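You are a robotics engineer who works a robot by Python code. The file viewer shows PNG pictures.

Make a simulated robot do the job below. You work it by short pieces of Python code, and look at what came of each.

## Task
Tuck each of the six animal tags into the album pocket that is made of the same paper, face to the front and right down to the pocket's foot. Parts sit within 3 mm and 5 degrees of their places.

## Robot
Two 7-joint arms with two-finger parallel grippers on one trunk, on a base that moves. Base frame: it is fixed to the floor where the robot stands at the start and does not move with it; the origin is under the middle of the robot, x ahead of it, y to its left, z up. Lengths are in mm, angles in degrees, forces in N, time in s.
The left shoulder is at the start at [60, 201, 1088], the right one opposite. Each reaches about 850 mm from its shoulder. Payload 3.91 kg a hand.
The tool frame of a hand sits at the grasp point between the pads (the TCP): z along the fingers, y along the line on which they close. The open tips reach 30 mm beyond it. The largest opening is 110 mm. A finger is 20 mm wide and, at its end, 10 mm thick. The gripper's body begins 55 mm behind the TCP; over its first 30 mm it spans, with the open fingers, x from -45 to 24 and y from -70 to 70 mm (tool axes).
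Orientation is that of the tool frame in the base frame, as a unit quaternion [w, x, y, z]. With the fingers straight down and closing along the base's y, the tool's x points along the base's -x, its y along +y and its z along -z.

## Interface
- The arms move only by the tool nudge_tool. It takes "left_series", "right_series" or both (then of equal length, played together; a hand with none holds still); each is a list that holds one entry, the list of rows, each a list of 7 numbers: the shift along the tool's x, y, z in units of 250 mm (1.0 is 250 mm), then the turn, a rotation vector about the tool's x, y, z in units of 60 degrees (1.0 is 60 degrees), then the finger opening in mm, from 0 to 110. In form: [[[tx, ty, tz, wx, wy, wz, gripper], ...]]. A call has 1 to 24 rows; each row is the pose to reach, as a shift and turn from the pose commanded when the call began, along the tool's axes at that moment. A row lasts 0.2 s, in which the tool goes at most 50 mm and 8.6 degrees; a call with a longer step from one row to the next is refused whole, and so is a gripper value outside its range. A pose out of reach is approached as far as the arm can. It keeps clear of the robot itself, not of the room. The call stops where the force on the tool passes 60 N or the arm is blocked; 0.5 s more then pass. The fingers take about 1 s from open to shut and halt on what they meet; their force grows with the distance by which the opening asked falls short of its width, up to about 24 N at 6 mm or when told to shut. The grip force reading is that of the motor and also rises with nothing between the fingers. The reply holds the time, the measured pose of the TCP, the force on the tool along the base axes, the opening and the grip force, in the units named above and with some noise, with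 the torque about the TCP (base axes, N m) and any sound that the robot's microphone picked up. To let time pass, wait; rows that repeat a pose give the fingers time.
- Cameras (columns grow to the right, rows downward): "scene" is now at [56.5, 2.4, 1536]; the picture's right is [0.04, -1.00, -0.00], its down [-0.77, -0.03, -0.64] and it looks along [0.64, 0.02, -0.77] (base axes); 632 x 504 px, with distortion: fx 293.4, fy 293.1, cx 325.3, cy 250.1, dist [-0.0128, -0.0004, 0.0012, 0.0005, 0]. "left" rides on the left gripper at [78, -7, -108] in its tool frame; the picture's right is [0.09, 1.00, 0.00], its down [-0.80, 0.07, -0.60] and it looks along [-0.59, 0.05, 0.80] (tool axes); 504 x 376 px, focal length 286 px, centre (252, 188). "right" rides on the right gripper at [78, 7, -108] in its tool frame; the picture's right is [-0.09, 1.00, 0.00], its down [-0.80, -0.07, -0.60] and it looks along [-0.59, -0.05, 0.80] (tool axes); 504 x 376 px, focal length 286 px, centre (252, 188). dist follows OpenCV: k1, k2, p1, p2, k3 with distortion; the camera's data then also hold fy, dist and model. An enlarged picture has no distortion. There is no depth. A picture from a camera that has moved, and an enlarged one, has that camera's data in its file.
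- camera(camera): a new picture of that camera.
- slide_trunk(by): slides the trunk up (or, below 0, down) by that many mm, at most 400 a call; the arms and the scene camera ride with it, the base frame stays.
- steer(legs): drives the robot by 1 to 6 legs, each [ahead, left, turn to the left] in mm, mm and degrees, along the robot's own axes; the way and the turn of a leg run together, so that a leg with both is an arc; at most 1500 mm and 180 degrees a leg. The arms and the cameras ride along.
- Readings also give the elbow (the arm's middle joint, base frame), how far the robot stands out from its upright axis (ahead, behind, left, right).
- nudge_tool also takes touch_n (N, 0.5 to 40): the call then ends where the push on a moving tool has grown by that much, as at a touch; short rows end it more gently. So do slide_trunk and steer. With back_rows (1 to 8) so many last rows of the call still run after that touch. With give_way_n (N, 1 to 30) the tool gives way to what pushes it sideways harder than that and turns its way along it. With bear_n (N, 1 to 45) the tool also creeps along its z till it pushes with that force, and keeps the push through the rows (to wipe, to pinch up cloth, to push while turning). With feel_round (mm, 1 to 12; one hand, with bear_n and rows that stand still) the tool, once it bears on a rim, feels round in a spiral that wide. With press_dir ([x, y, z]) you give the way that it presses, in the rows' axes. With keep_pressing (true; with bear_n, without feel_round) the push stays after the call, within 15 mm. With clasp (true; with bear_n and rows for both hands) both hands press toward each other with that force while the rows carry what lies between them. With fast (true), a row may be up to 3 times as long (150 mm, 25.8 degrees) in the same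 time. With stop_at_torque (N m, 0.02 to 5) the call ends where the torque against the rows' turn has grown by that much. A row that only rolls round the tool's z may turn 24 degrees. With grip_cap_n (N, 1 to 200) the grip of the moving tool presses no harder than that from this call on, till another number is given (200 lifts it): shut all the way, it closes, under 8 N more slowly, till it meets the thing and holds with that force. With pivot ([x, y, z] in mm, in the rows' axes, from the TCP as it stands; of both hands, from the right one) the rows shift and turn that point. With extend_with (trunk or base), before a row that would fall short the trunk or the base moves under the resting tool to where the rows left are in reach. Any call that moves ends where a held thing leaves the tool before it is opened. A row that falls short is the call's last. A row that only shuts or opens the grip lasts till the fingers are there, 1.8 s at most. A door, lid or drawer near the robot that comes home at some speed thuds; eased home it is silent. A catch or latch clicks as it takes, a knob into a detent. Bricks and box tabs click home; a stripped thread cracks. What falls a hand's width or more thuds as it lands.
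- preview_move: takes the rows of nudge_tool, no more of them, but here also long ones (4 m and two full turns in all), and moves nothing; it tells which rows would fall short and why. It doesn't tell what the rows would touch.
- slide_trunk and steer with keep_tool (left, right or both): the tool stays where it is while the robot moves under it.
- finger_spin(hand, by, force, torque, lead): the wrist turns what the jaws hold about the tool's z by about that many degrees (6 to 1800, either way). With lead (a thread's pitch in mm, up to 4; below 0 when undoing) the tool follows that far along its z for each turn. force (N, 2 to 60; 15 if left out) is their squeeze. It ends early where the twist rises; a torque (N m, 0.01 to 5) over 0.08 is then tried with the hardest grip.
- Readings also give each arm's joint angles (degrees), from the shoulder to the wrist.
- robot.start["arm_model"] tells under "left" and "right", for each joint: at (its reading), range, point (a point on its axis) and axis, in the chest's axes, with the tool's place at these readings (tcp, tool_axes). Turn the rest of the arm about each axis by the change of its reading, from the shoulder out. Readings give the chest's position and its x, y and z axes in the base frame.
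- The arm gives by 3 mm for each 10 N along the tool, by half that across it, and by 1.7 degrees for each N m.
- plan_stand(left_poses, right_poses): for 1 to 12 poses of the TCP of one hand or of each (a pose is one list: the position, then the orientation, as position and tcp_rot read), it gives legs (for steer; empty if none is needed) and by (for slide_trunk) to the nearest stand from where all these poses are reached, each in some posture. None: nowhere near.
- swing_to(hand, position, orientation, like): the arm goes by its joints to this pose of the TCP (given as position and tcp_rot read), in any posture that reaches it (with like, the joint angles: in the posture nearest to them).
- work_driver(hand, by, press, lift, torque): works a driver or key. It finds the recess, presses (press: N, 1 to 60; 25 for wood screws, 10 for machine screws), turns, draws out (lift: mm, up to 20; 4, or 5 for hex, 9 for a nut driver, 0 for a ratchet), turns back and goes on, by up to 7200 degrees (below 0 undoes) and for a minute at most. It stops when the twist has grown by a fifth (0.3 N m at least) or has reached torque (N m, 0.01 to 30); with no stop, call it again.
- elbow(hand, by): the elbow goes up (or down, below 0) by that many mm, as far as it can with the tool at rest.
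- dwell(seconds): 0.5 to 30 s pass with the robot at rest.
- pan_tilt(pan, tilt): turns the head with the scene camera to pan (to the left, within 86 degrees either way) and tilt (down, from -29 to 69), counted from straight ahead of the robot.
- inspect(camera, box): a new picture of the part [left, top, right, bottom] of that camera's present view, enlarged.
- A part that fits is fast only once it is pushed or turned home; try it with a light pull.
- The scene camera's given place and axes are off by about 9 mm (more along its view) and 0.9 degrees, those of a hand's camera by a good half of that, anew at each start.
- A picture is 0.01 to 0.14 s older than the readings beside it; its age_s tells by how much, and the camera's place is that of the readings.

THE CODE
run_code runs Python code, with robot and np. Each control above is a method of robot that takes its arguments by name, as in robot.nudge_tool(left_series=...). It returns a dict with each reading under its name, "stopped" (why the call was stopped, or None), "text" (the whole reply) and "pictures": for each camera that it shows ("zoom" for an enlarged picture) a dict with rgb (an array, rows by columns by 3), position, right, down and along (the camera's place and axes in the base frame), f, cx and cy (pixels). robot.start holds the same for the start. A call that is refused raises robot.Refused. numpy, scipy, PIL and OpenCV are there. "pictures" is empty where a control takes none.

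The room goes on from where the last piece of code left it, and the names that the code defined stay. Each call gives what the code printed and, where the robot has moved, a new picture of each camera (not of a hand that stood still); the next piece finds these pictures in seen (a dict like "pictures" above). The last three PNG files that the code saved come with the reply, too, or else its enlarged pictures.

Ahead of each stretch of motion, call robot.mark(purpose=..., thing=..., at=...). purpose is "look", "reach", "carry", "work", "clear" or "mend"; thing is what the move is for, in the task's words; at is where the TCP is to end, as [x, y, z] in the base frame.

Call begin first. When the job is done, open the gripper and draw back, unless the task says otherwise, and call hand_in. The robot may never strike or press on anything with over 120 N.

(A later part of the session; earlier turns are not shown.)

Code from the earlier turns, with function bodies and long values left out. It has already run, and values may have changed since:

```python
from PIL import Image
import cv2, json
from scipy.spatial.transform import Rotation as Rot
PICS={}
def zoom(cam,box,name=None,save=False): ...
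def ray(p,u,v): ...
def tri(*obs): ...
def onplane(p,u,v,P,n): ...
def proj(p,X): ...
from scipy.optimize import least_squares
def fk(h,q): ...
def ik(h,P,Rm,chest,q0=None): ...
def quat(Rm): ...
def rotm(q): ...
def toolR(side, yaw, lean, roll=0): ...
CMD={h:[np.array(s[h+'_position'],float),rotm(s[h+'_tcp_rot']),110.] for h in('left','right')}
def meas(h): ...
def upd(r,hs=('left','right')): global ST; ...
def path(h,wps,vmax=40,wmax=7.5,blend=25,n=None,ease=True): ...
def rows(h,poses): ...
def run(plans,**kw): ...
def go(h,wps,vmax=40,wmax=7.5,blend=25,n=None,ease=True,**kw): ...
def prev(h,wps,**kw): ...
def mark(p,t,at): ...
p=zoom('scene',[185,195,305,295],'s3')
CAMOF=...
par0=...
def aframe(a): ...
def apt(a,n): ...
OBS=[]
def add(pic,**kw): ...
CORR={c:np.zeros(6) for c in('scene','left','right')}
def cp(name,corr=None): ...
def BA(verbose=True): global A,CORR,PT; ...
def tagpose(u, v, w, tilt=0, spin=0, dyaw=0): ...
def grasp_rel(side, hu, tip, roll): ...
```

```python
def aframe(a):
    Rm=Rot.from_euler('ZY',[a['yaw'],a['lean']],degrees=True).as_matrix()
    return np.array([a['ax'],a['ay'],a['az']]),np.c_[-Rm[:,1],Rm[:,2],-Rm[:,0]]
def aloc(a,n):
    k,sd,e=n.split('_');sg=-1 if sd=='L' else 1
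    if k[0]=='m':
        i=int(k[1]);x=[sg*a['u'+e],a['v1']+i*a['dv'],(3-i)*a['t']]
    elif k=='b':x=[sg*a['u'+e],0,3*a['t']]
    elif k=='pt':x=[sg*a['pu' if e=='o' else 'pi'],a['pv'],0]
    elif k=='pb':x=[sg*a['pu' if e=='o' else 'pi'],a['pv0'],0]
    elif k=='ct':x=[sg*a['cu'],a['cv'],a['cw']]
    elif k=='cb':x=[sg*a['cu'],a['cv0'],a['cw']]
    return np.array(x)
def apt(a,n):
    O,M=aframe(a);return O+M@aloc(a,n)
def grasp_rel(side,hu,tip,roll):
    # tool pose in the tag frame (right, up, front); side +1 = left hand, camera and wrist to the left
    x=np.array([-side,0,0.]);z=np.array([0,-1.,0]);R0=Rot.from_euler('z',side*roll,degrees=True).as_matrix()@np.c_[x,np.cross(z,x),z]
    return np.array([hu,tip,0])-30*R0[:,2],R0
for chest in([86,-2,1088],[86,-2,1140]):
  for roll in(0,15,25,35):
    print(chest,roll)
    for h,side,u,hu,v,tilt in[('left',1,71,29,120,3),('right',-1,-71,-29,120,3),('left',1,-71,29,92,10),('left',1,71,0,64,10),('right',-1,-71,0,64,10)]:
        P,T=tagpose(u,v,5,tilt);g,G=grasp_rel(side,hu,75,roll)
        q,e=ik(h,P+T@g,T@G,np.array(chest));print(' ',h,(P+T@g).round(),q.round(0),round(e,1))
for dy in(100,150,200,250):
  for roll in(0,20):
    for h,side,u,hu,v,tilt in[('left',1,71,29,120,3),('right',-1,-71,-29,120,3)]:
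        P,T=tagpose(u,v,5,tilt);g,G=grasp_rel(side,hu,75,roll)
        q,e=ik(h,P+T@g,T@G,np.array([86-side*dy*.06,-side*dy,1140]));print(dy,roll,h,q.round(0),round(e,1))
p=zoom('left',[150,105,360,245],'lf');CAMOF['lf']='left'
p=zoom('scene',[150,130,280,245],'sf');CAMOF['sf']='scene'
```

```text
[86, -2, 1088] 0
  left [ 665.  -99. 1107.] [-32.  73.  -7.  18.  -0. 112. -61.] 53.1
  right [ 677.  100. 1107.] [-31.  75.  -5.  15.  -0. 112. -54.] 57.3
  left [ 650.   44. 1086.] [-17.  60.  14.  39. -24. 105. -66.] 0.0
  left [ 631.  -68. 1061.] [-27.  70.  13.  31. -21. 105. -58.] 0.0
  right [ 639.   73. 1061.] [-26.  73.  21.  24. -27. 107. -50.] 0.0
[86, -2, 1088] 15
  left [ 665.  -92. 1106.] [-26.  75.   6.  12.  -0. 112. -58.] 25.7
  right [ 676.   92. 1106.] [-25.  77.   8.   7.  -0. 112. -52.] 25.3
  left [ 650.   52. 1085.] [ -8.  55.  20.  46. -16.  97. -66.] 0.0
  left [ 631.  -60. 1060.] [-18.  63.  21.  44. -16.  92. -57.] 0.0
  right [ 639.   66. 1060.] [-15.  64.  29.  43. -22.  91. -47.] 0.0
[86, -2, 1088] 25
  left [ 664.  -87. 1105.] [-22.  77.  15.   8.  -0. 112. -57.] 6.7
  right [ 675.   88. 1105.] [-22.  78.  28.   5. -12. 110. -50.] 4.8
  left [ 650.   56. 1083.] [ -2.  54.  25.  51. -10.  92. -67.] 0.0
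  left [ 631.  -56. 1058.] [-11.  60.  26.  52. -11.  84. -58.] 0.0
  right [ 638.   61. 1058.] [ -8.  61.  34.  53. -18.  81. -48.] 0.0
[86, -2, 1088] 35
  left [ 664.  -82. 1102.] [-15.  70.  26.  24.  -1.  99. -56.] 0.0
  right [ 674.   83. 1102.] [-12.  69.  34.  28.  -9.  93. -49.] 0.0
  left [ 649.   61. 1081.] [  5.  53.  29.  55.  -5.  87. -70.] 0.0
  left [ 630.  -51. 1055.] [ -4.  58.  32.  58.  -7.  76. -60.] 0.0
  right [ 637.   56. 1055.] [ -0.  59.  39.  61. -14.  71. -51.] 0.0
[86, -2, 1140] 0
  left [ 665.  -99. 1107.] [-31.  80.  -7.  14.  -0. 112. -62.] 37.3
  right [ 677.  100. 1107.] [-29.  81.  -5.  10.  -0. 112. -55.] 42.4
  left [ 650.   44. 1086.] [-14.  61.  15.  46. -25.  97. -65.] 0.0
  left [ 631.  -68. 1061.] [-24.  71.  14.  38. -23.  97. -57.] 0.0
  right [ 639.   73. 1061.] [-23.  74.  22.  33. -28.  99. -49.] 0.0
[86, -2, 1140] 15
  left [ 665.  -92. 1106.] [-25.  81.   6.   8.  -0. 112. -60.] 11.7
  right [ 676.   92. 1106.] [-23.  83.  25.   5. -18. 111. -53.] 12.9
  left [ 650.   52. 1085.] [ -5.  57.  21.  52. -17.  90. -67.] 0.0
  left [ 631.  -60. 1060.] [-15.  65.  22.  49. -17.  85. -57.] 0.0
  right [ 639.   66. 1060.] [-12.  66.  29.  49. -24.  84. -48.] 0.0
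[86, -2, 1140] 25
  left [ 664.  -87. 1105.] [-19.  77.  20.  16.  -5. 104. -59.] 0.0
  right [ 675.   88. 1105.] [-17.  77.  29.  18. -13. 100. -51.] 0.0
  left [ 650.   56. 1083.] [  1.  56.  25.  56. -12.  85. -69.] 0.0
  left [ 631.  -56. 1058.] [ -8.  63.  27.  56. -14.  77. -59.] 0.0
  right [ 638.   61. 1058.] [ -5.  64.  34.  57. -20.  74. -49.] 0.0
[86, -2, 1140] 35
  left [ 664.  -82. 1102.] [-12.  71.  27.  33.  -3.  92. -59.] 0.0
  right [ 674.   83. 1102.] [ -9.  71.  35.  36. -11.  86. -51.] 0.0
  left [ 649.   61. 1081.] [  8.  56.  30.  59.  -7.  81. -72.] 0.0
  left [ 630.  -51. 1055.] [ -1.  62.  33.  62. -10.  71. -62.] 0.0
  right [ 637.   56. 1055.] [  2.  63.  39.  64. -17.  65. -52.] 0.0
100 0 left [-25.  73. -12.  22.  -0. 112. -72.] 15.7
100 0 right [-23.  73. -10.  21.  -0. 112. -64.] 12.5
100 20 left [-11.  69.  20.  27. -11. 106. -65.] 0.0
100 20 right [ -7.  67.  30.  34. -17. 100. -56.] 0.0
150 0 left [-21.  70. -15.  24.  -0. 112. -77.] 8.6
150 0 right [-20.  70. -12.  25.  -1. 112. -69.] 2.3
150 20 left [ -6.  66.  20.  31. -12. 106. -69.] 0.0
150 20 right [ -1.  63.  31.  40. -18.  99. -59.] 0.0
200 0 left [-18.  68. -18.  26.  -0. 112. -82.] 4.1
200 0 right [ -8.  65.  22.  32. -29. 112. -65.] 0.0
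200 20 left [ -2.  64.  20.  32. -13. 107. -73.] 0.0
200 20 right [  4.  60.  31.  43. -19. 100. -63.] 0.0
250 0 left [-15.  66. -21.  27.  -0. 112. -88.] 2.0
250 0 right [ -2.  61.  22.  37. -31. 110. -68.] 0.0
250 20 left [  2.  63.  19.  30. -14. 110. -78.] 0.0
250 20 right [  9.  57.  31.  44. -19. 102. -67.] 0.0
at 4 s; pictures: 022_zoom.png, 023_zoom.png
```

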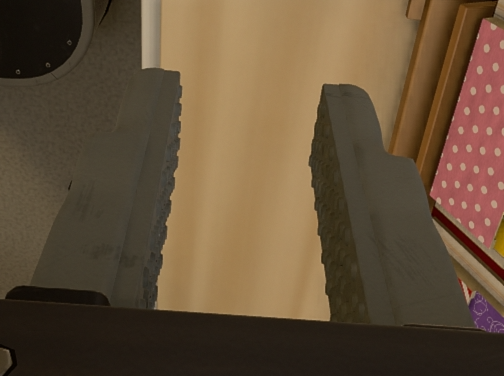

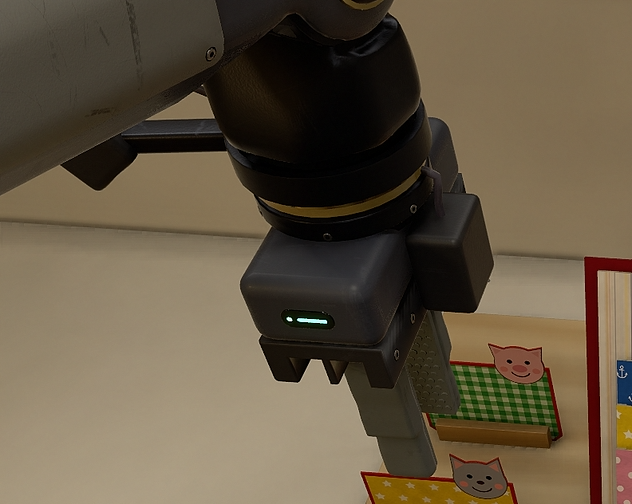

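```python
CAMOF['sb']='scene';CAMOF['L1']='left';CAMOF['S1f']='scene'
for u,v in[(542,312),(55,262)]:print('leg',onplane(cp('sb'),u,v,[0,0,0],[0,0,1]))
for u,v in[(19,293),(535,341),(487,204)]:print('table',onplane(cp('S1f'),u,v,[0,0,858],[0,0,1]))
Pm,Rm=meas('left')
for c in(PICS['lf'],cp('lf')):
    print(Rm.T@(c['position']-Pm))
    for u,v in[(324,85),(360,89),(373,100),(385,153),(414,160),(468,310),(362,300),(181,71),(140,69),(119,128),(72,180),(34,283),(118,300)]:
        print((u,v),Rm.T@(onplane(c,u,v,Pm+10*Rm[:,0],Rm[:,0])-Pm))
c=cp('s3')
n=np.array([np.cos(np.radians(3.6)),-np.sin(np.radians(3.6)),0])
for nm,ref,u,v in[('pig top','pigR',395,70),('pig chin','pigR',400,113),('pig l','pigR',369,91),('pig r','pigR',427,95),('catL','catR',215,215),('cat top','catR',348,204),('cat chin','catR',355,247),('frogL','frogR',148,373),('frog top','frogR',238,358),('frog chin','frogR',247,402),('frog cham','frogR',357,467),('hold top','frogR',346,459),('hold bot','frogR',348,480)]:
    print(nm,onplane(c,u,v,PT[ref]-(8*n if 'hold' in nm else 0),n))
```

```text
leg [ 389.43 -486.8    -0.  ]
leg [466.39 830.71   0.  ]
table [447.97 835.07 858.  ]
table [ 364.17 -491.93  858.  ]
table [ 859.17 -535.19  858.  ]
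[  76.56   -4.4  -108.95]
(324, 85) [10.   19.91 36.57]
(360, 89) [10.   28.23 36.05]
(373, 100) [10.   30.46 30.86]
(385, 153) [10.   29.3   7.57]
(414, 160) [10.   34.74  5.74]
(468, 310) [ 10.    34.27 -36.17]
(362, 300) [ 10.    18.71 -35.56]
(181, 71) [ 10.   -13.02  37.6 ]
(140, 69) [ 10.   -22.26  36.82]
(119, 128) [ 10.   -22.92   9.07]
(72, 180) [ 10.   -28.09 -10.17]
(34, 283) [ 10.   -28.05 -36.64]
(118, 300) [ 10.   -15.99 -38.94]
[  70.8    -4.92 -106.54]
(324, 85) [10.   16.63 26.78]
(360, 89) [10.   24.23 26.26]
(373, 100) [10.   26.28 21.49]
(385, 153) [10.   25.28  0.14]
(414, 160) [10.   30.24 -1.55]
(468, 310) [ 10.    29.91 -39.9 ]
(362, 300) [ 10.    15.73 -39.33]
(181, 71) [ 10.   -13.52  27.9 ]
(140, 69) [ 10.   -22.    27.22]
(119, 128) [ 10.   -22.51   1.7 ]
(72, 180) [ 10.   -27.19 -15.97]
(34, 283) [ 10.   -27.05 -40.28]
(118, 300) [ 10.  -16.  -42.4]
pig top [691.65 207.03 959.45]
pig chin [691.82 209.73 925.48]
pig l [692.81 225.41 941.52]
pig r [690.65 191.15 941.6 ]
catL [593.22 290.31 940.65]
cat top [588.41 213.95 957.66]
cat chin [588.59 216.75 922.94]
frogL [487.35 296.47 940.44]
frog top [484.19 246.24 959.44]
frog chin [484.49 251.02 922.17]
frog cham [481.58 204.77 869.63]
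hold top [473.59 205.2  889.53]
hold bot [473.78 208.1  869.08]
at 4 s; pictures: none, as the robot has not moved
```

```python
mark('reach','pig tag',CMD['left'][0]+[85,0,52])
r=robot.steer(legs=[[85,0,0]]);print(r['stopped'],r['robot x, y, heading'])
r=robot.slide_trunk(by=52);print(r['text'])
ST=r
for h in CMD: CMD[h][0],CMD[h][1]=meas(h)
```

```text
None [83.1, -4.0, -0.1]
clock: 7.2
left_position: [548.3, 184.9, 1192.8]
left_tcp_rot: [0.002, 0.729, 0.685, -0.004]
left_ft_force: [0.0, 0.6, -0.3]
left_torque: [-0.02, 0.02, 0.01]
left_width: 28.8
left_finger_force: 0.1
left_joint angles: [-12.9, 19.7, 1.8, 85.3, -19.9, 80.9, -74.6]
left_elbow: [253.1, 283.5, 1448.6]
right_position: [431.7, -277.5, 1231.7]
right_tcp_rot: [-0.001, 0.0, 1.0, 0.001]
right_ft_force: [-0.2, 0.0, -0.2]
right_torque: [0.01, -0.03, -0.01]
right_width: 109.9
right_finger_force: 0.0
right_joint angles: [11.5, -3.9, 16.4, 99.6, -18.9, 86.2, 6.5]
right_elbow: [122.1, -313.4, 1455.6]
trunk travel left (down, up): [-584.0, 6.0]
robot x, y, heading: [83.0, -4.0, -0.1]
stands out: [522.0, 287.0, 356.0, 377.0]
chest position: [85.7, 0.6, 1139.4]
chest axes: [[1.0, 0.0, -0.0015], [0.0, 1.0, 0.0002], [0.0015, -0.0002, 1.0]]
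head pan, tilt: [2.0, 50.1]
at 7 s; pictures: scene, right, left
```

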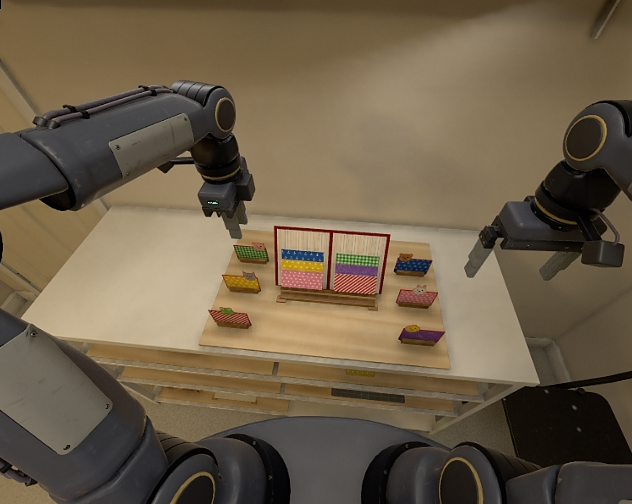

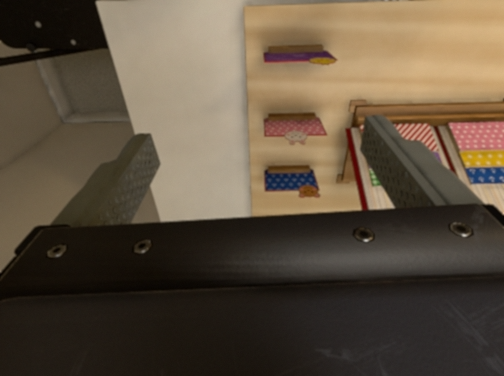

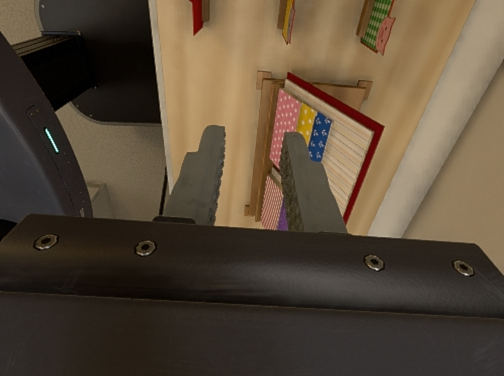

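```python
def Z(cam,box,name):
    p=zoom(cam,box,name);CAMOF[name]=cam;p['tool']=meas(cam) if cam!='scene' else None;p['tools']={h:meas(h) for h in CMD};return p
Z('scene',[268,218,398,318],'s4');Z('left',[255,0,415,145],'l6');Z('right',[240,105,380,215],'r2')
```

```text
at 7 s; pictures: 027_zoom.png, 028_zoom.png, 029_zoom.png
```

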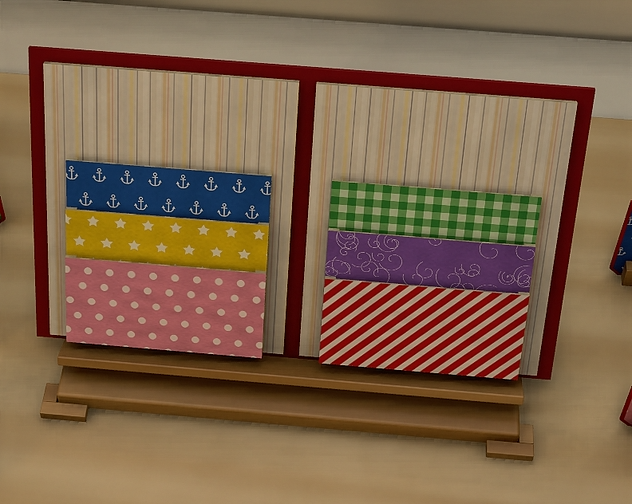

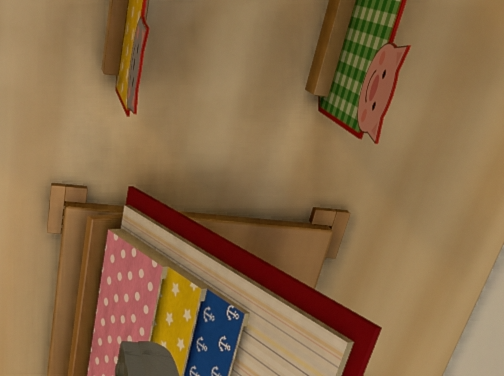

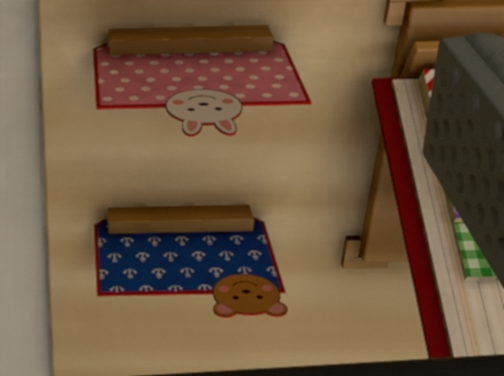

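```python
Z('scene',[190,235,300,335],'s5');Z('scene',[365,245,475,350],'s6');Z('right',[384,110,504,200],'r3')
```

```text
at 7 s; pictures: 030_zoom.png, 031_zoom.png, 032_zoom.png
```

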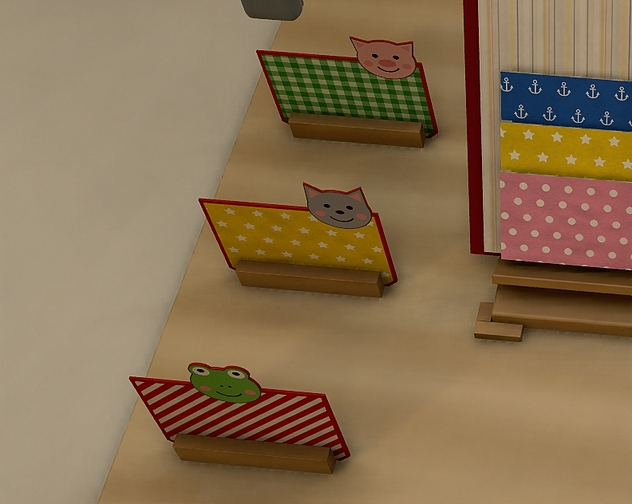

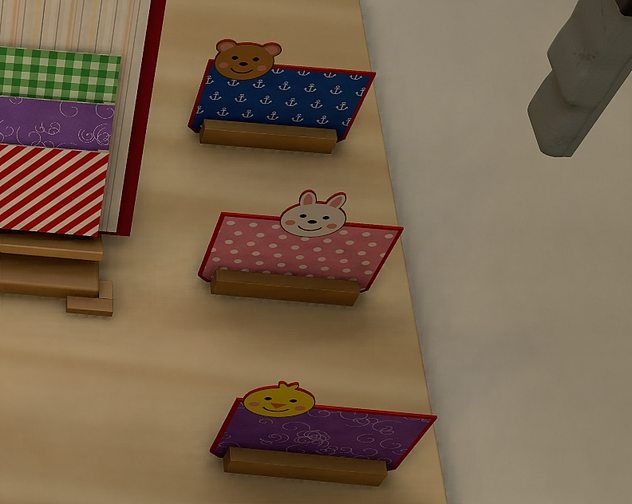

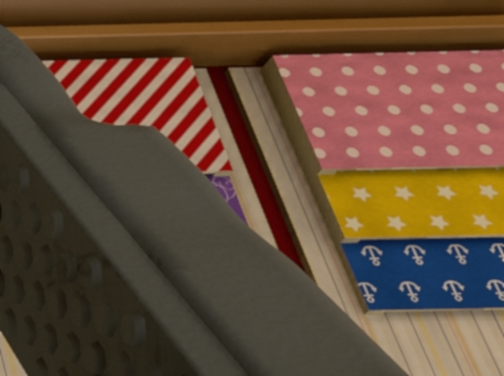

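```python
add('s4',ct_L_o=(29,47),ct_R_o=(595,89),cb_L_o=(36,337),cb_R_o=(551,379),pt_L_o=(43,63),pt_L_i=(299,82),pt_R_i=(317,83),pt_R_o=(577,102),
 m2_L_o=(66,160),m2_L_i=(271,176),m1_L_o=(66,208),m1_L_i=(269,224),m0_L_o=(65,257),m0_L_i=(266,273),b_L_o=(66,342),b_L_i=(261,358),
 m2_R_i=(332,181),m2_R_o=(542,197),m1_R_i=(328,230),m1_R_o=(536,245),m0_R_i=(325,278),m0_R_o=(529,294),b_R_i=(319,363),b_R_o=(517,379))
add('l6',b_L_o=(107,230),m0_L_o=(163,267),m1_L_o=(202,290),m2_L_o=(245,314),pb_L_o=(124,206),cb_L_o=(128,187),pt_L_o=(350,343),ct_L_o=(379,328),pigR=(361,139),pigLowR=(319,110),pigEarR=(376,143),pigEarL=(409,46),pigEyeR=(374,106),pigEyeL=(384,74),catR=(127,116),catLowR=(116,90))
add('r2',pinkL=(311,103),pinkR=(96,108),bunnose=(203,104),pinkLowL=(283,43),pinkLowR=(94,49),bearL=(285,292),bearR=(97,295),bearLowL=(263,221),bearLowR=(95,224),bearnose=(247,293),cb_R_o=(372,79),pb_R_o=(393,79),m2_R_o=(465,277),m1_R_o=(453,218))
add('r3',b_R_i=(189,58),b_L_i=(272,55),m0_R_i=(232,172),m0_L_i=(323,170),m1_L_i=(346,238),m2_L_i=(369,309))
add('s5',pigL=(256,50),pigR=(423,62),pigLowR=(439,134),pigEarL=(350,37),pigEarR=(413,41),pigEyeL=(375,55),pigEyeR=(397,57),catL=(198,198),catR=(379,213),catLowR=(399,281),catEarL=(304,183),catEarR=(360,187),frogL=(129,376),frogR=(326,394),frogLowR=(351,456))
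add('s6',bearL=(209,59),bearR=(376,72),bearLowL=(188,126),bearLowR=(345,138),bearnose=(244,62),pinkL=(221,212),pinkR=(404,227),pinkLowL=(197,276),pinkLowR=(367,289),bunnose=(312,222),purL=(236,398),purR=(437,416),purLow=(209,451),purLowR=(395,468))
BA()
for t in('pig','cat','frog','bear','pink','pur'):
    d=PT[t+'L']-PT[t+'R'];print(t,(PT[t+'L']+PT[t+'R'])/2,np.linalg.norm(d),np.degrees(np.arctan2(-d[0],d[1])))
```

```text
{'ax': (584.07, 0.61), 'ay': (5.68, 0.39), 'az': (900.56, 2.51), 'yaw': (-3.41, 0.08), 'lean': (25.16, 0.22), 'uo': (125.94, 0.18), 'ui': (15.99, 0.12), 'v1': (53.8, 0.26), 'dv': (27.78, 0.14), 't': (2.78, 0.17), 'pu': (137.22, 0.26), 'pi': (4.67, 0.31), 'pv': (162.79, 0.4), 'pv0': (-1.2, 0.51), 'cu': (145.6, 0.22), 'cv': (169.39, 0.49), 'cv0': (-5.33, 0.41), 'cw': (-3.66, 0.56)}
{'scene': array([ 0.06, -2.69, 12.08,  0.17,  0.37, -0.21]), 'left': array([-1.06,  3.25,  6.93,  0.06, -0.31,  0.14]), 'right': array([-2.18,  3.23,  2.79, -0.12, -0.49, -0.23])}
{'bearL': array([ 667.77, -186.16,  941.73]), 'bearLowL': array([ 667.88, -186.31,  875.09]), 'bearLowR': array([ 659.77, -280.53,  878.65]), 'bearR': array([ 661.21, -281.36,  942.51]), 'bearnose': array([ 665.14, -205.68,  943.6 ]), 'bunnose': array([ 559.35, -227.77,  941.23]), 'catEarL': array([587.81, 227.48, 964.35]), 'catEarR': array([585.65, 197.9 , 965.29]), 'catL': array([1380.2 ,  802.33, -202.78]), 'catLowR': array([585.35, 192.9 , 875.81]), 'catR': array([585.44, 192.65, 941.91]), 'frogL': array([1101.79,  831.18, -230.57]), 'frogLowR': array([480.98, 199.  , 875.18]), 'frogR': array([481.2 , 198.91, 940.11]), 'pigEarL': array([688.8 , 223.72, 963.2 ]), 'pigEarR': array([687.19, 188.61, 962.5 ]), 'pigEyeL': array([687.8 , 212.27, 948.59]), 'pigEyeR': array([687.86, 200.13, 947.68]), 'pigL':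 array([1649.03,  774.69, -178.44]), 'pigLowR': array([689.57, 186.44, 875.76]), 'pigR': array([688.28, 186.25, 943.02]), 'pinkL': array([ 562.9 , -180.09,  941.65]), 'pinkLowL': array([ 563.49, -179.9 ,  873.04]), 'pinkLowR': array([ 556.99, -274.43,  876.39]), 'pinkR': array([ 556.65, -275.16,  942.28]), 'purL': array([ 456.98, -173.64,  941.33]), 'purLow': array([ 458.14, -173.86,  874.82]), 'purLowR': array([ 451.82, -268.64,  876.94]), 'purR': array([ 450.25, -268.32,  942.85])}
rms 0.706533323250154 [(('r1', 'pb_R_o'), array([-2.8,  0.9]))]
pig [1168.65  480.47  382.29] 1589.652459776477 -58.51372193067781
cat [982.82 497.49 369.56] 1521.0802535286632 -52.507517915523046
frog [791.5  515.04 354.77] 1468.12644751634 -44.46603064262597
bear [ 664.49 -233.76  942.12] 95.42909982522801 -3.940824952850889
pink [ 559.78 -227.62  941.97] 95.26804135747508 -3.762761064913548
pur [ 453.62 -220.98  942.09] 94.93096142802797 -4.067247468904922
at 7 s; pictures: none, as the robot has not moved
```

```python
OBS=[o for o in OBS if o[1] not in('pigL','catL','frogL')]
BA(False)
for t,(u,v),(u2,v2) in[('pig',(256,50),(423,62)),('cat',(198,198),(379,213)),('frog',(129,376),(326,394))]:
    a_=onplane(cp('s5'),u,v,[0,0,942],[0,0,1]);b_=onplane(cp('s5'),u2,v2,[0,0,942],[0,0,1]);d=a_-b_;print(t,(a_+b_)/2,np.linalg.norm(d),np.degrees(np.arctan2(-d[0],d[1])))
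def standframe(c,yaw):
    Rm=Rot.from_euler('z',yaw,degrees=True).as_matrix();return np.array([c[0],c[1],c[2]-70.]),np.c_[-Rm[:,1],Rm[:,2],-Rm[:,0]]
TP,TR=standframe([691.4,233.7,942],-3.6)
g,G=grasp_rel(1,26.5,77,30)
pre=TP+TR@g+[0,0,32]
prev('left',[(pre+[-10,0,40],TR@G,20),(pre,None,20)])
mark('reach','pig tag',pre)
r=go('left',[(pre+[-10,0,40],TR@G,20),(pre,None,20)],vmax=35)
Z('left',[170,20,350,155],'l7');Z('scene',[200,185,300,275],'s7')
```

```text
pig [692.39 234.75 942.  ] 96.92257660613701 -3.027583230544512
cat [588.43 240.76 942.  ] 97.07243996384034 -3.4054547872380723
frog [483.49 246.71 942.  ] 96.74098596186442 -3.494738168841799
every row is in reach
left pos [ 690.8  222.6 1004.7] err [ 0.12  0.38 -2.28] rot err [ 0.24  0.24 -0.16] F [0.1, -0.6, -0.3] T [-0.01, 0.02, -0.03] w 21.1 0.1 q [14.1, 53.6, 7.8, 58.7, 3.2, 71.4, -103.7]
t 9.4 stopped None chest [85.8, 1.1, 1138.6]
at 9 s; pictures: scene, left, 035_zoom.png, 036_zoom.png
```

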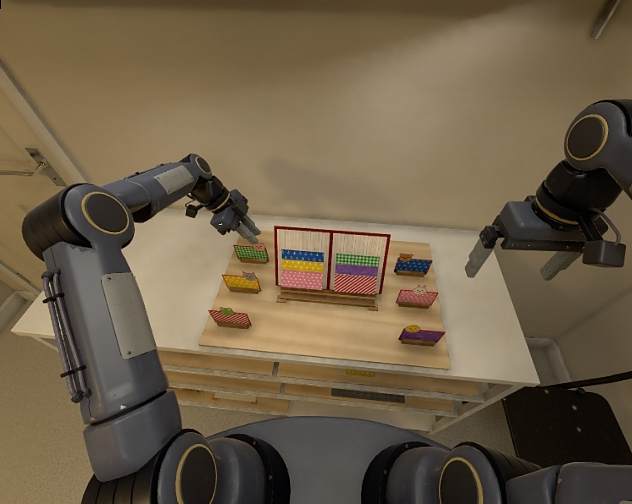

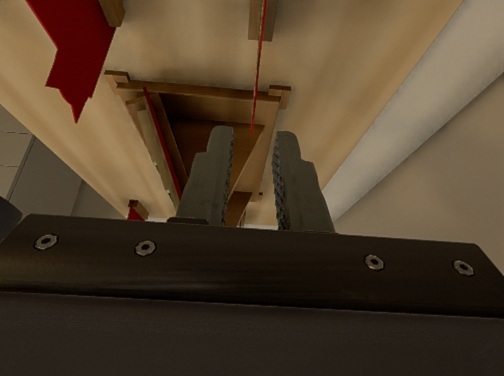

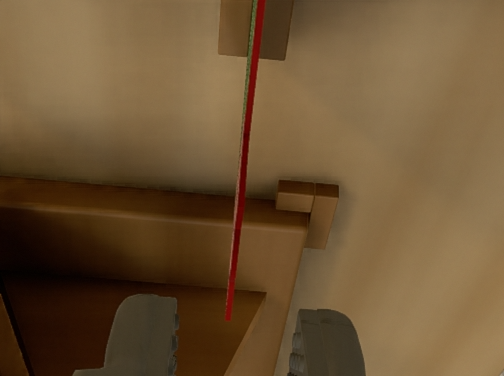

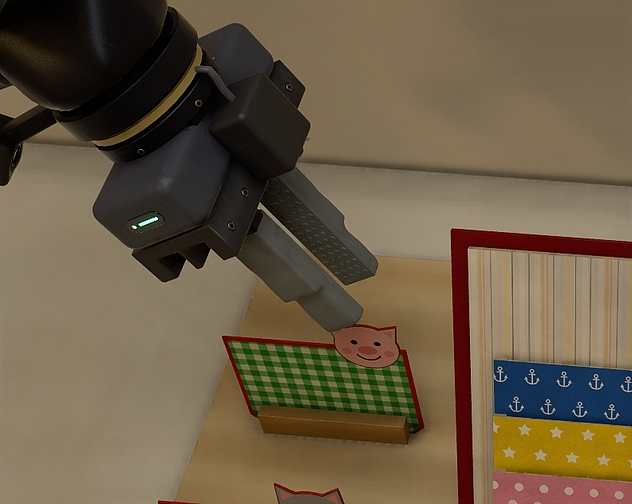

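```python
def tagline(hu):
    a=np.linspace(0,2*np.pi,40)
    return [np.array([[-43.5,0,0],[43.5,0,0],[47.5,4,0],[47.5,70,0],[-47.5,70,0],[-47.5,4,0],[-43.5,0,0]]),np.c_[hu+17.5*np.cos(a),70+17.5*np.sin(a),0*a]]
def fingerlines(w):
    o=[]
    for y in(w/2,w/2+9.5,-w/2,-w/2-9.5):o.append(np.array([[10,y,2],[10,y,30],[-10,y,30],[-10,y,2]]))
    return o
def albumlines():
    o=[]
    for sd in'LR':
        for k in('m0','m1','m2','b','pt'):o.append(np.array([apt(A,f'{k}_{sd}_i'),apt(A,f'{k}_{sd}_o')]))
    o.append(np.array([apt(A,n) for n in('cb_L_o','ct_L_o','ct_R_o','cb_R_o')]));return o
def xf(P,Rm,ls): return [P+l@Rm.T for l in ls]
def overlay(name,lines,k=2,out=None):
    c=cp(name);im=cv2.resize(PICS[name]['rgb'],None,fx=k,fy=k,interpolation=cv2.INTER_CUBIC).copy()
    for l in lines:
        q=(proj(c,l)+.5)*k-.5;cv2.polylines(im,[np.round(q*16).astype(np.int32)],False,(0,255,255),1,cv2.LINE_AA,4)
    Image.fromarray(im).save(out or f'ov_{name}.png')
add('l7',pigEarR=(228,320));add('s7',pigEarR=(397,326),pigR=(407,349),pigLowR=(425,427),pigEyeL=(354,342),pigEyeR=(378,343),ct_L_o=(450,229),pt_L_o=(468,248),m2_L_o=(493,360),m1_L_o=(493,416),m0_L_o=(493,473))
BA(False);print(CORR,PT['pigEarR'],PT['pigR'],PT['pigEarL'])
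overlay('s7',xf(*meas('left'),fingerlines(21))+xf(TP,TR,tagline(26.5))+albumlines())
overlay('l7',xf(*meas('left'),fingerlines(21))+xf(TP,TR,tagline(26.5)))
```

```text
{'scene': array([ 0.12, -1.7 , 13.88,  0.11,  0.36, -0.22]), 'left': array([-1.78,  2.1 ,  9.09,  0.13, -0.23,  0.13]), 'right': array([-2.01,  1.95,  4.52, -0.07, -0.53, -0.25])} [687.92 188.55 958.67] [688.23 186.31 940.31] [688.68 223.79 960.31]
at 9 s; pictures: ov_s7.png, ov_l7.png
```

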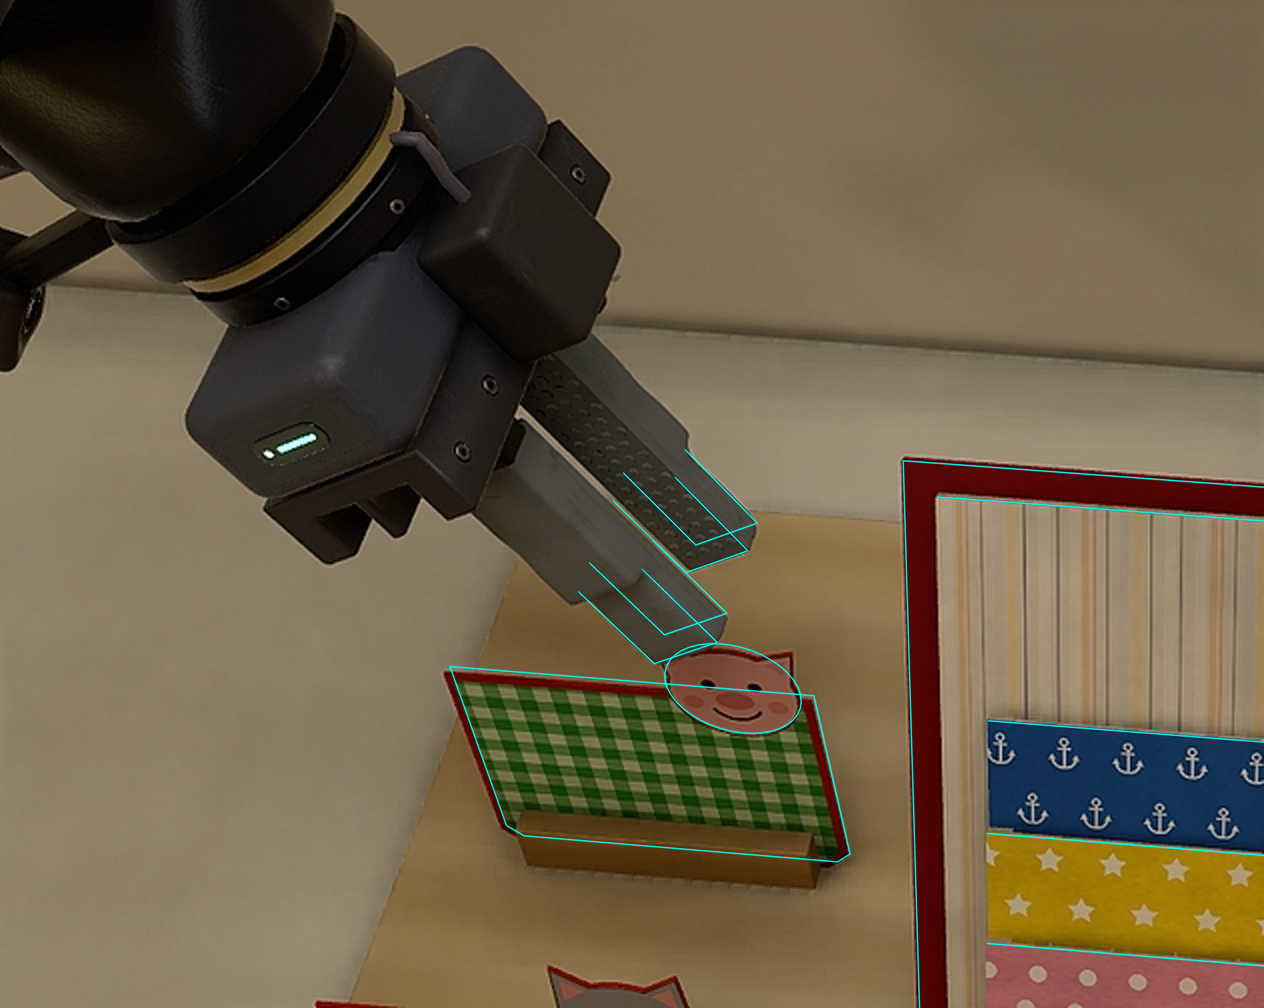

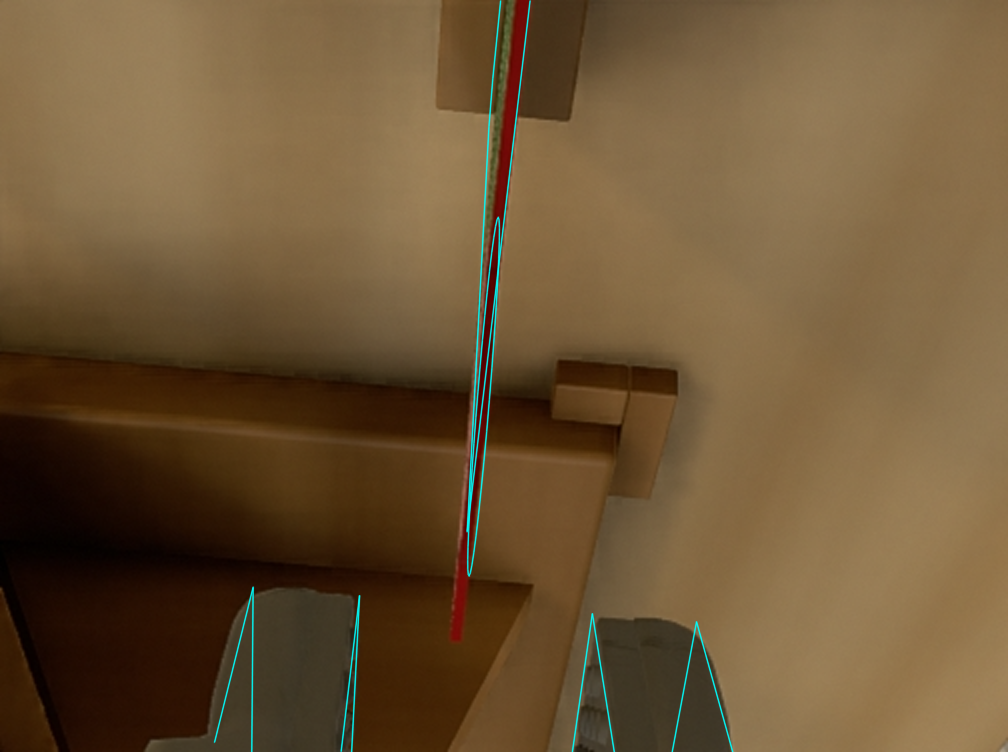

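```python
def sync(h,rot=False):
    CMD[h][0]=meas(h)[0]
    if rot:CMD[h][1]=meas(h)[1]
def grip(h,g,**kw): return run({h:[(CMD[h][0],CMD[h][1],g)]},**kw)
TP,TR=standframe([690.8,233.8,940.3],-3.5)
g,G=grasp_rel(1,26.5,76,30)
sync('left')
mark('reach','pig tag',TP+TR@g)
r=go('left',[(TP+TR@g,TR@G,14)],vmax=15)
r=grip('left',0)
Z('left',[170,20,350,155],'l8');Z('scene',[210,205,290,275],'s8')
```

```text
left pos [689.5 223.1 973.1] err [-0.6   0.78  0.82] rot err [ 0.25  0.29 -0.1 ] F [-0.2, 0.4, 0.0] T [-0.01, -0.03, 0.0] w 15.0 0.0 q [15.1, 56.2, 7.8, 59.7, 2.9, 68.1, -105.0]
t 10.7 stopped None chest [85.8, 1.1, 1138.6]
left pos [689.7 223.1 973.3] err [-0.4   0.78  1.02] rot err [ 0.23 -0.3   0.22] F [2.2, -0.6, -0.2] T [0.01, -0.22, -0.01] w 0.0 24.0 q [15.2, 55.8, 7.8, 60.4, 3.1, 67.2, -105.0]
t 11.8 stopped None chest [86.1, 1.1, 1138.6]
at 12 s; pictures: scene, left, 040_zoom.png, 041_zoom.png
```

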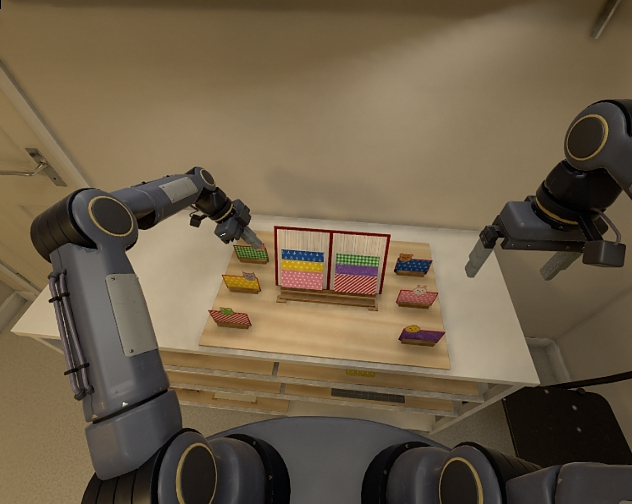

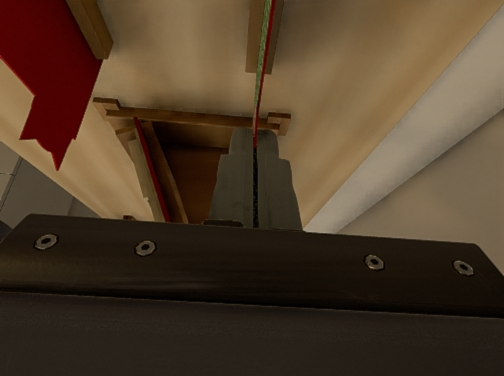

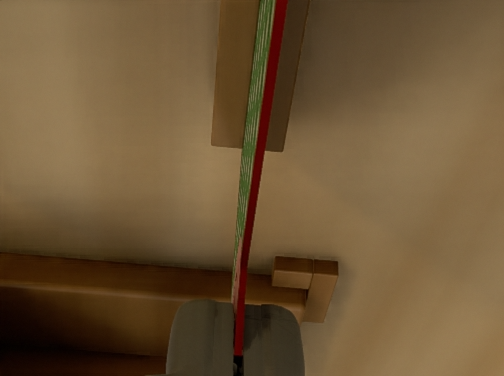

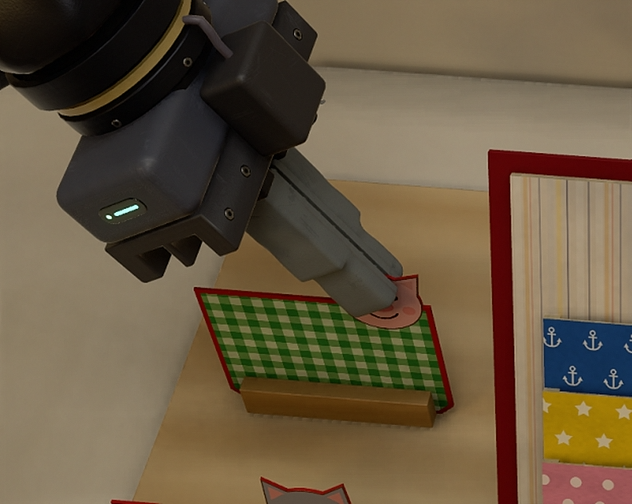

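```python
HELD={}
def sethold(h,TP,TR,hu):
    P,Rm=meas(h);gp=TR.T@(P-TP);gp[2]=0
    z=TR.T@Rm[:,2];side=1 if h=='left' else -1;roll=np.degrees(np.arctan2(side*z[0],-z[1]))
    HELD[h]=dict(g=gp,G=grasp_rel(side,0,0,roll)[1],hu=hu);print('held',gp,roll,'tip',gp+30*HELD[h]['G'][:,2])
def toolfor(h,P,T): return P+T@HELD[h]['g'],T@HELD[h]['G']
def tagnow(h,pose=None):
    P,Rm=pose or meas(h);T=Rm@HELD[h]['G'].T;return P-T@HELD[h]['g'],T
def inalb(P,T=None):
    O,M=aframe(A)
    return (P-O)@M if T is None else ((P-O)@M,Rot.from_matrix(M.T@T).as_euler('YXZ',degrees=True))
def handpts():
    o=[[x,y,z] for x in(-10,10) for y,z in((-10,30),(10,30),(-15,2),(15,2),(-15,-25),(15,-25))]
    o+=[[x,y,-55] for x in(-45,-10,24) for y in np.linspace(-70,70,15)]+[[x,y,-85] for x in(60,105) for y in(-30,0,30)]
    return np.array(o,float)
def albdist(X):
    q=inalb(X)
    def box(lo,hi): return np.linalg.norm(np.maximum(0,np.maximum(np.array(lo)-q,q-np.array(hi))),axis=1)
    return np.minimum(box([-146,-6,-20],[146,170,0]),box([-126,-6,0],[126,110,9])).min()
def check(h,poses,held=True):
    for P,Rm,_ in poses:
        o=[P.round(),round(albdist(P+handpts()@Rm.T))]
        if held:
            tp,T=tagnow(h,(P,Rm));o+=[tp.round(),round(albdist(np.vstack(xf(tp,T,tagline(HELD[h]['hu'])))))]
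        print(*o)
sethold('left',TP,TR,26.5)
h='left'
wps=[(CMD[h][0]+[0.7,0,55],None,0),(*toolfor(h,*tagpose(-222,125,25,12)),0),(*toolfor(h,*tagpose(40,128,25,8)),0),(*toolfor(h,*tagpose(71,123,8,4)),0)]
pl=path(h,wps,vmax=35,blend=30);check(h,pl)
print(robot.preview_move(left_series=[rows(h,pl)])['text'])
```

```text
held [ 10.75 103.     0.  ] 29.754768012028112 tip [25.64 76.96  0.  ]
[690. 222. 984.] 60 [691. 233. 881.] 58
[ 690.  222. 1007.] 56 [691. 233. 904.] 51
[ 684.  221. 1041.] 51 [681. 231. 938.] 40
[ 671.  218. 1072.] 48 [661. 229. 970.] 34
[ 658.  214. 1104.] 52 [ 640.  226. 1002.] 30
[ 649.  189. 1122.] 52 [ 626.  201. 1022.] 26
[ 648.  154. 1122.] 40 [ 624.  166. 1022.] 22
[ 647.  120. 1122.] 40 [ 622.  132. 1023.] 23
[ 646.   85. 1122.] 40 [ 620.   98. 1023.] 23
[ 645.   51. 1122.] 40 [ 619.   63. 1023.] 23
[ 644.   17. 1123.] 40 [ 617.   29. 1024.] 23
[ 643.  -18. 1123.] 40 [ 615.   -5. 1024.] 24
[ 646.  -52. 1120.] 36 [ 615.  -39. 1022.] 21
[ 656.  -71. 1113.] 29 [ 621.  -59. 1016.] 13
[ 661.  -81. 1109.] 26 [ 625.  -68. 1013.] 8
every row is in reach
at 12 s; pictures: scene
```

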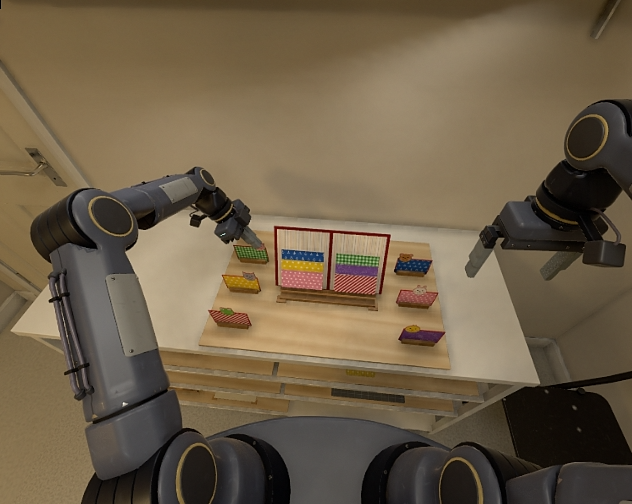

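```python
wps[0]=(CMD[h][0]+[0.7,0,62],None,0)
pl=path(h,wps,vmax=28,blend=30)
mark('carry','pig tag',pl[-1][0])
r=run({h:pl})
print(inalb(*tagnow(h)))
Z('left',[160,0,360,150],'l9');Z('scene',[315,205,405,285],'s9')
overlay('s9',xf(*meas('left'),fingerlines(1))+xf(*tagnow(h),tagline(26.5))+albumlines())
overlay('l9',xf(*meas('left'),fingerlines(1))+xf(*tagnow(h),tagline(26.5))+albumlines()[5:10])
Image.fromarray(PICS['l9']['rgb']).resize((1008,752),Image.BICUBIC).save('l9.png')
```

```text
left pos [ 661.6  -81.2 1109.8] err [ 0.79 -0.41  1.08] rot err [ 0.11 -0.17  0.32] F [-0.1, 1.1, -0.4] T [0.04, 0.0, -0.02] w 0.0 24.0 q [-18.4, 69.5, 9.2, 30.4, 7.9, 94.9, -61.5]
t 16.4 stopped None chest [87.6, -0.8, 1138.5]
(array([ 71.38, 124.34,   7.49]), array([0.35, 4.16, 0.03]))
at 16 s; pictures: scene, left, ov_s9.png, ov_l9.png, l9.png
```

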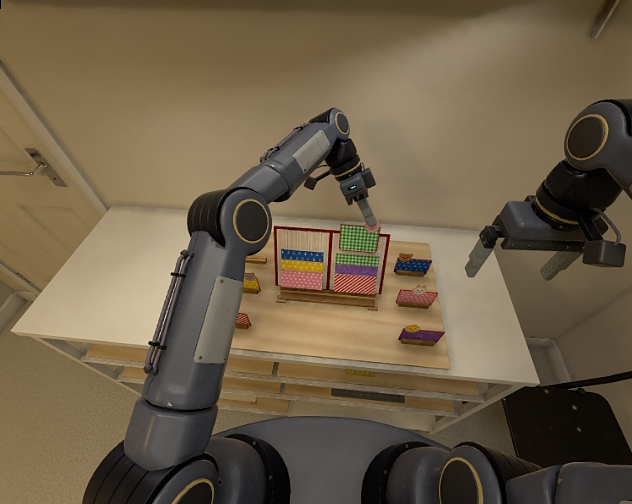

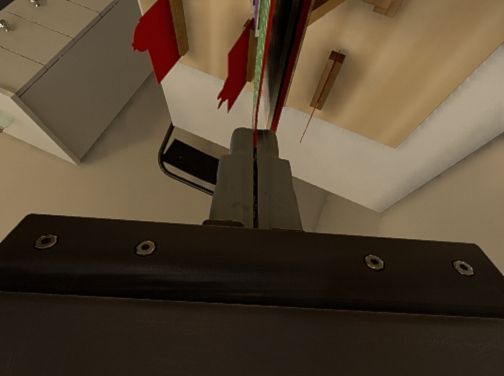

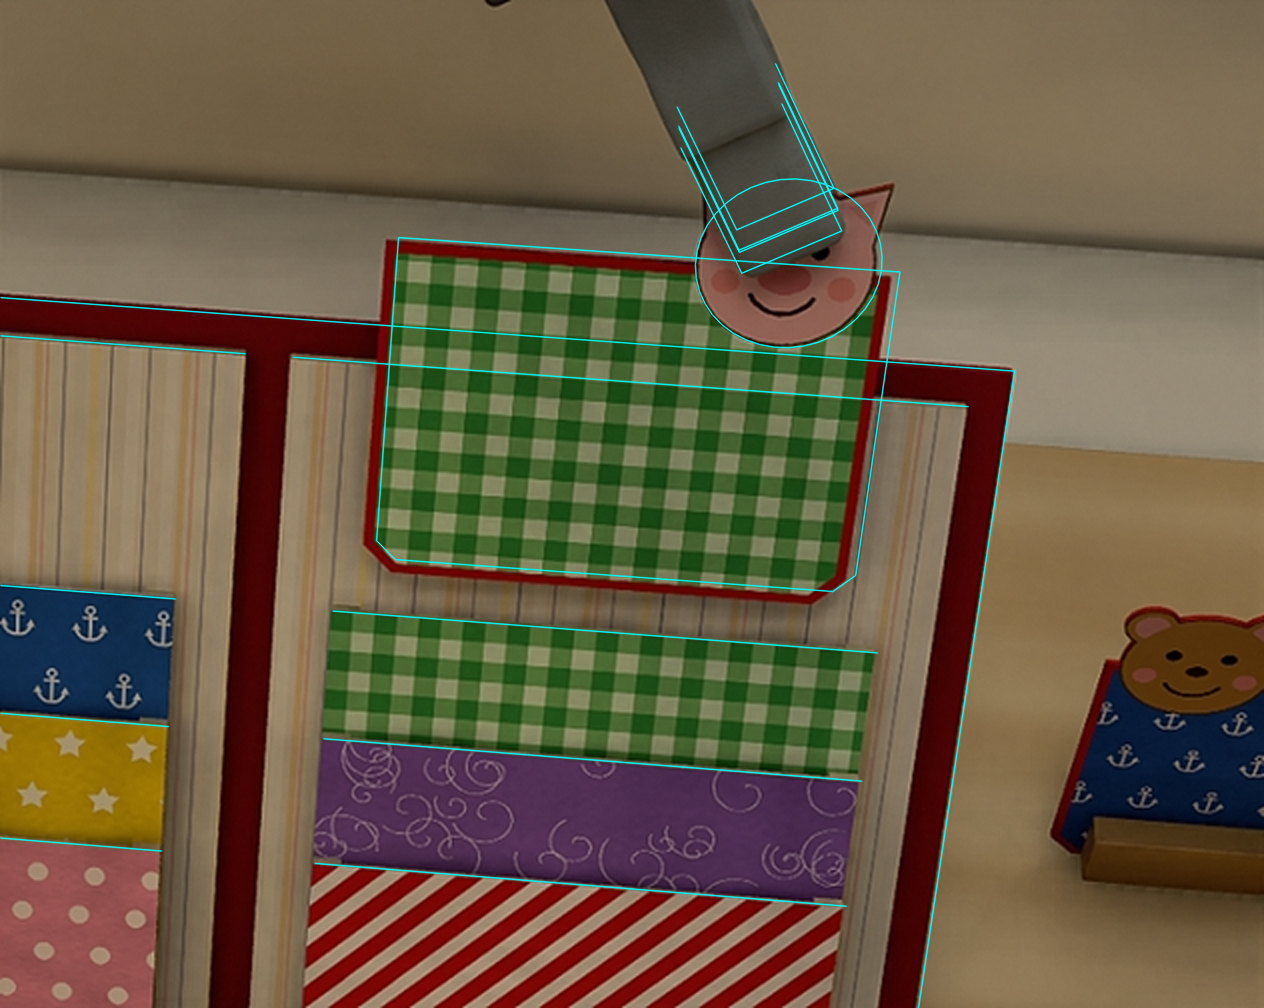

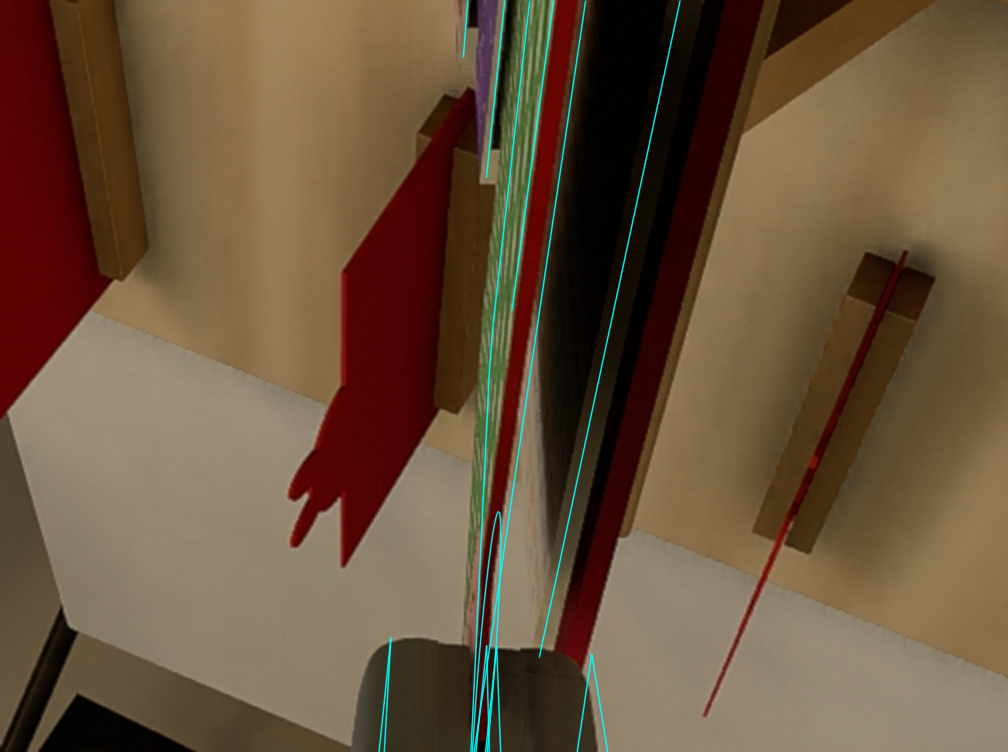

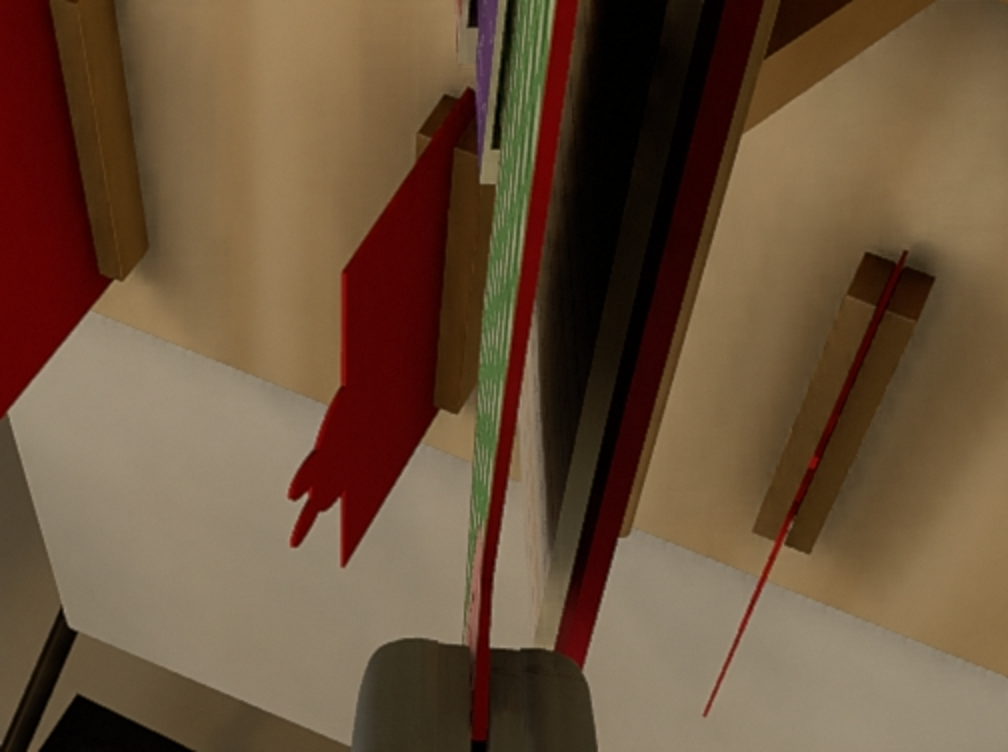

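```python
p=Z('left',[220,0,304,63],'l10');print(p['f'])
Image.fromarray(np.clip(255*(p['rgb']/255.)**0.65,0,255).astype('uint8')).resize((1008,752),Image.BICUBIC).save('l10.png')
p=Z('left',[215,60,315,135],'l11');print(p['f'])
Image.fromarray(np.clip(255*(p['rgb']/255.)**0.65,0,255).astype('uint8')).resize((1008,752),Image.BICUBIC).save('l11.png')
Image.fromarray(PICS['s9']['rgb']).resize((1264,1008),Image.BICUBIC).save('s9.png')
```

```text
1706.8
1433.7
at 16 s; pictures: l10.png, l11.png, s9.png
```

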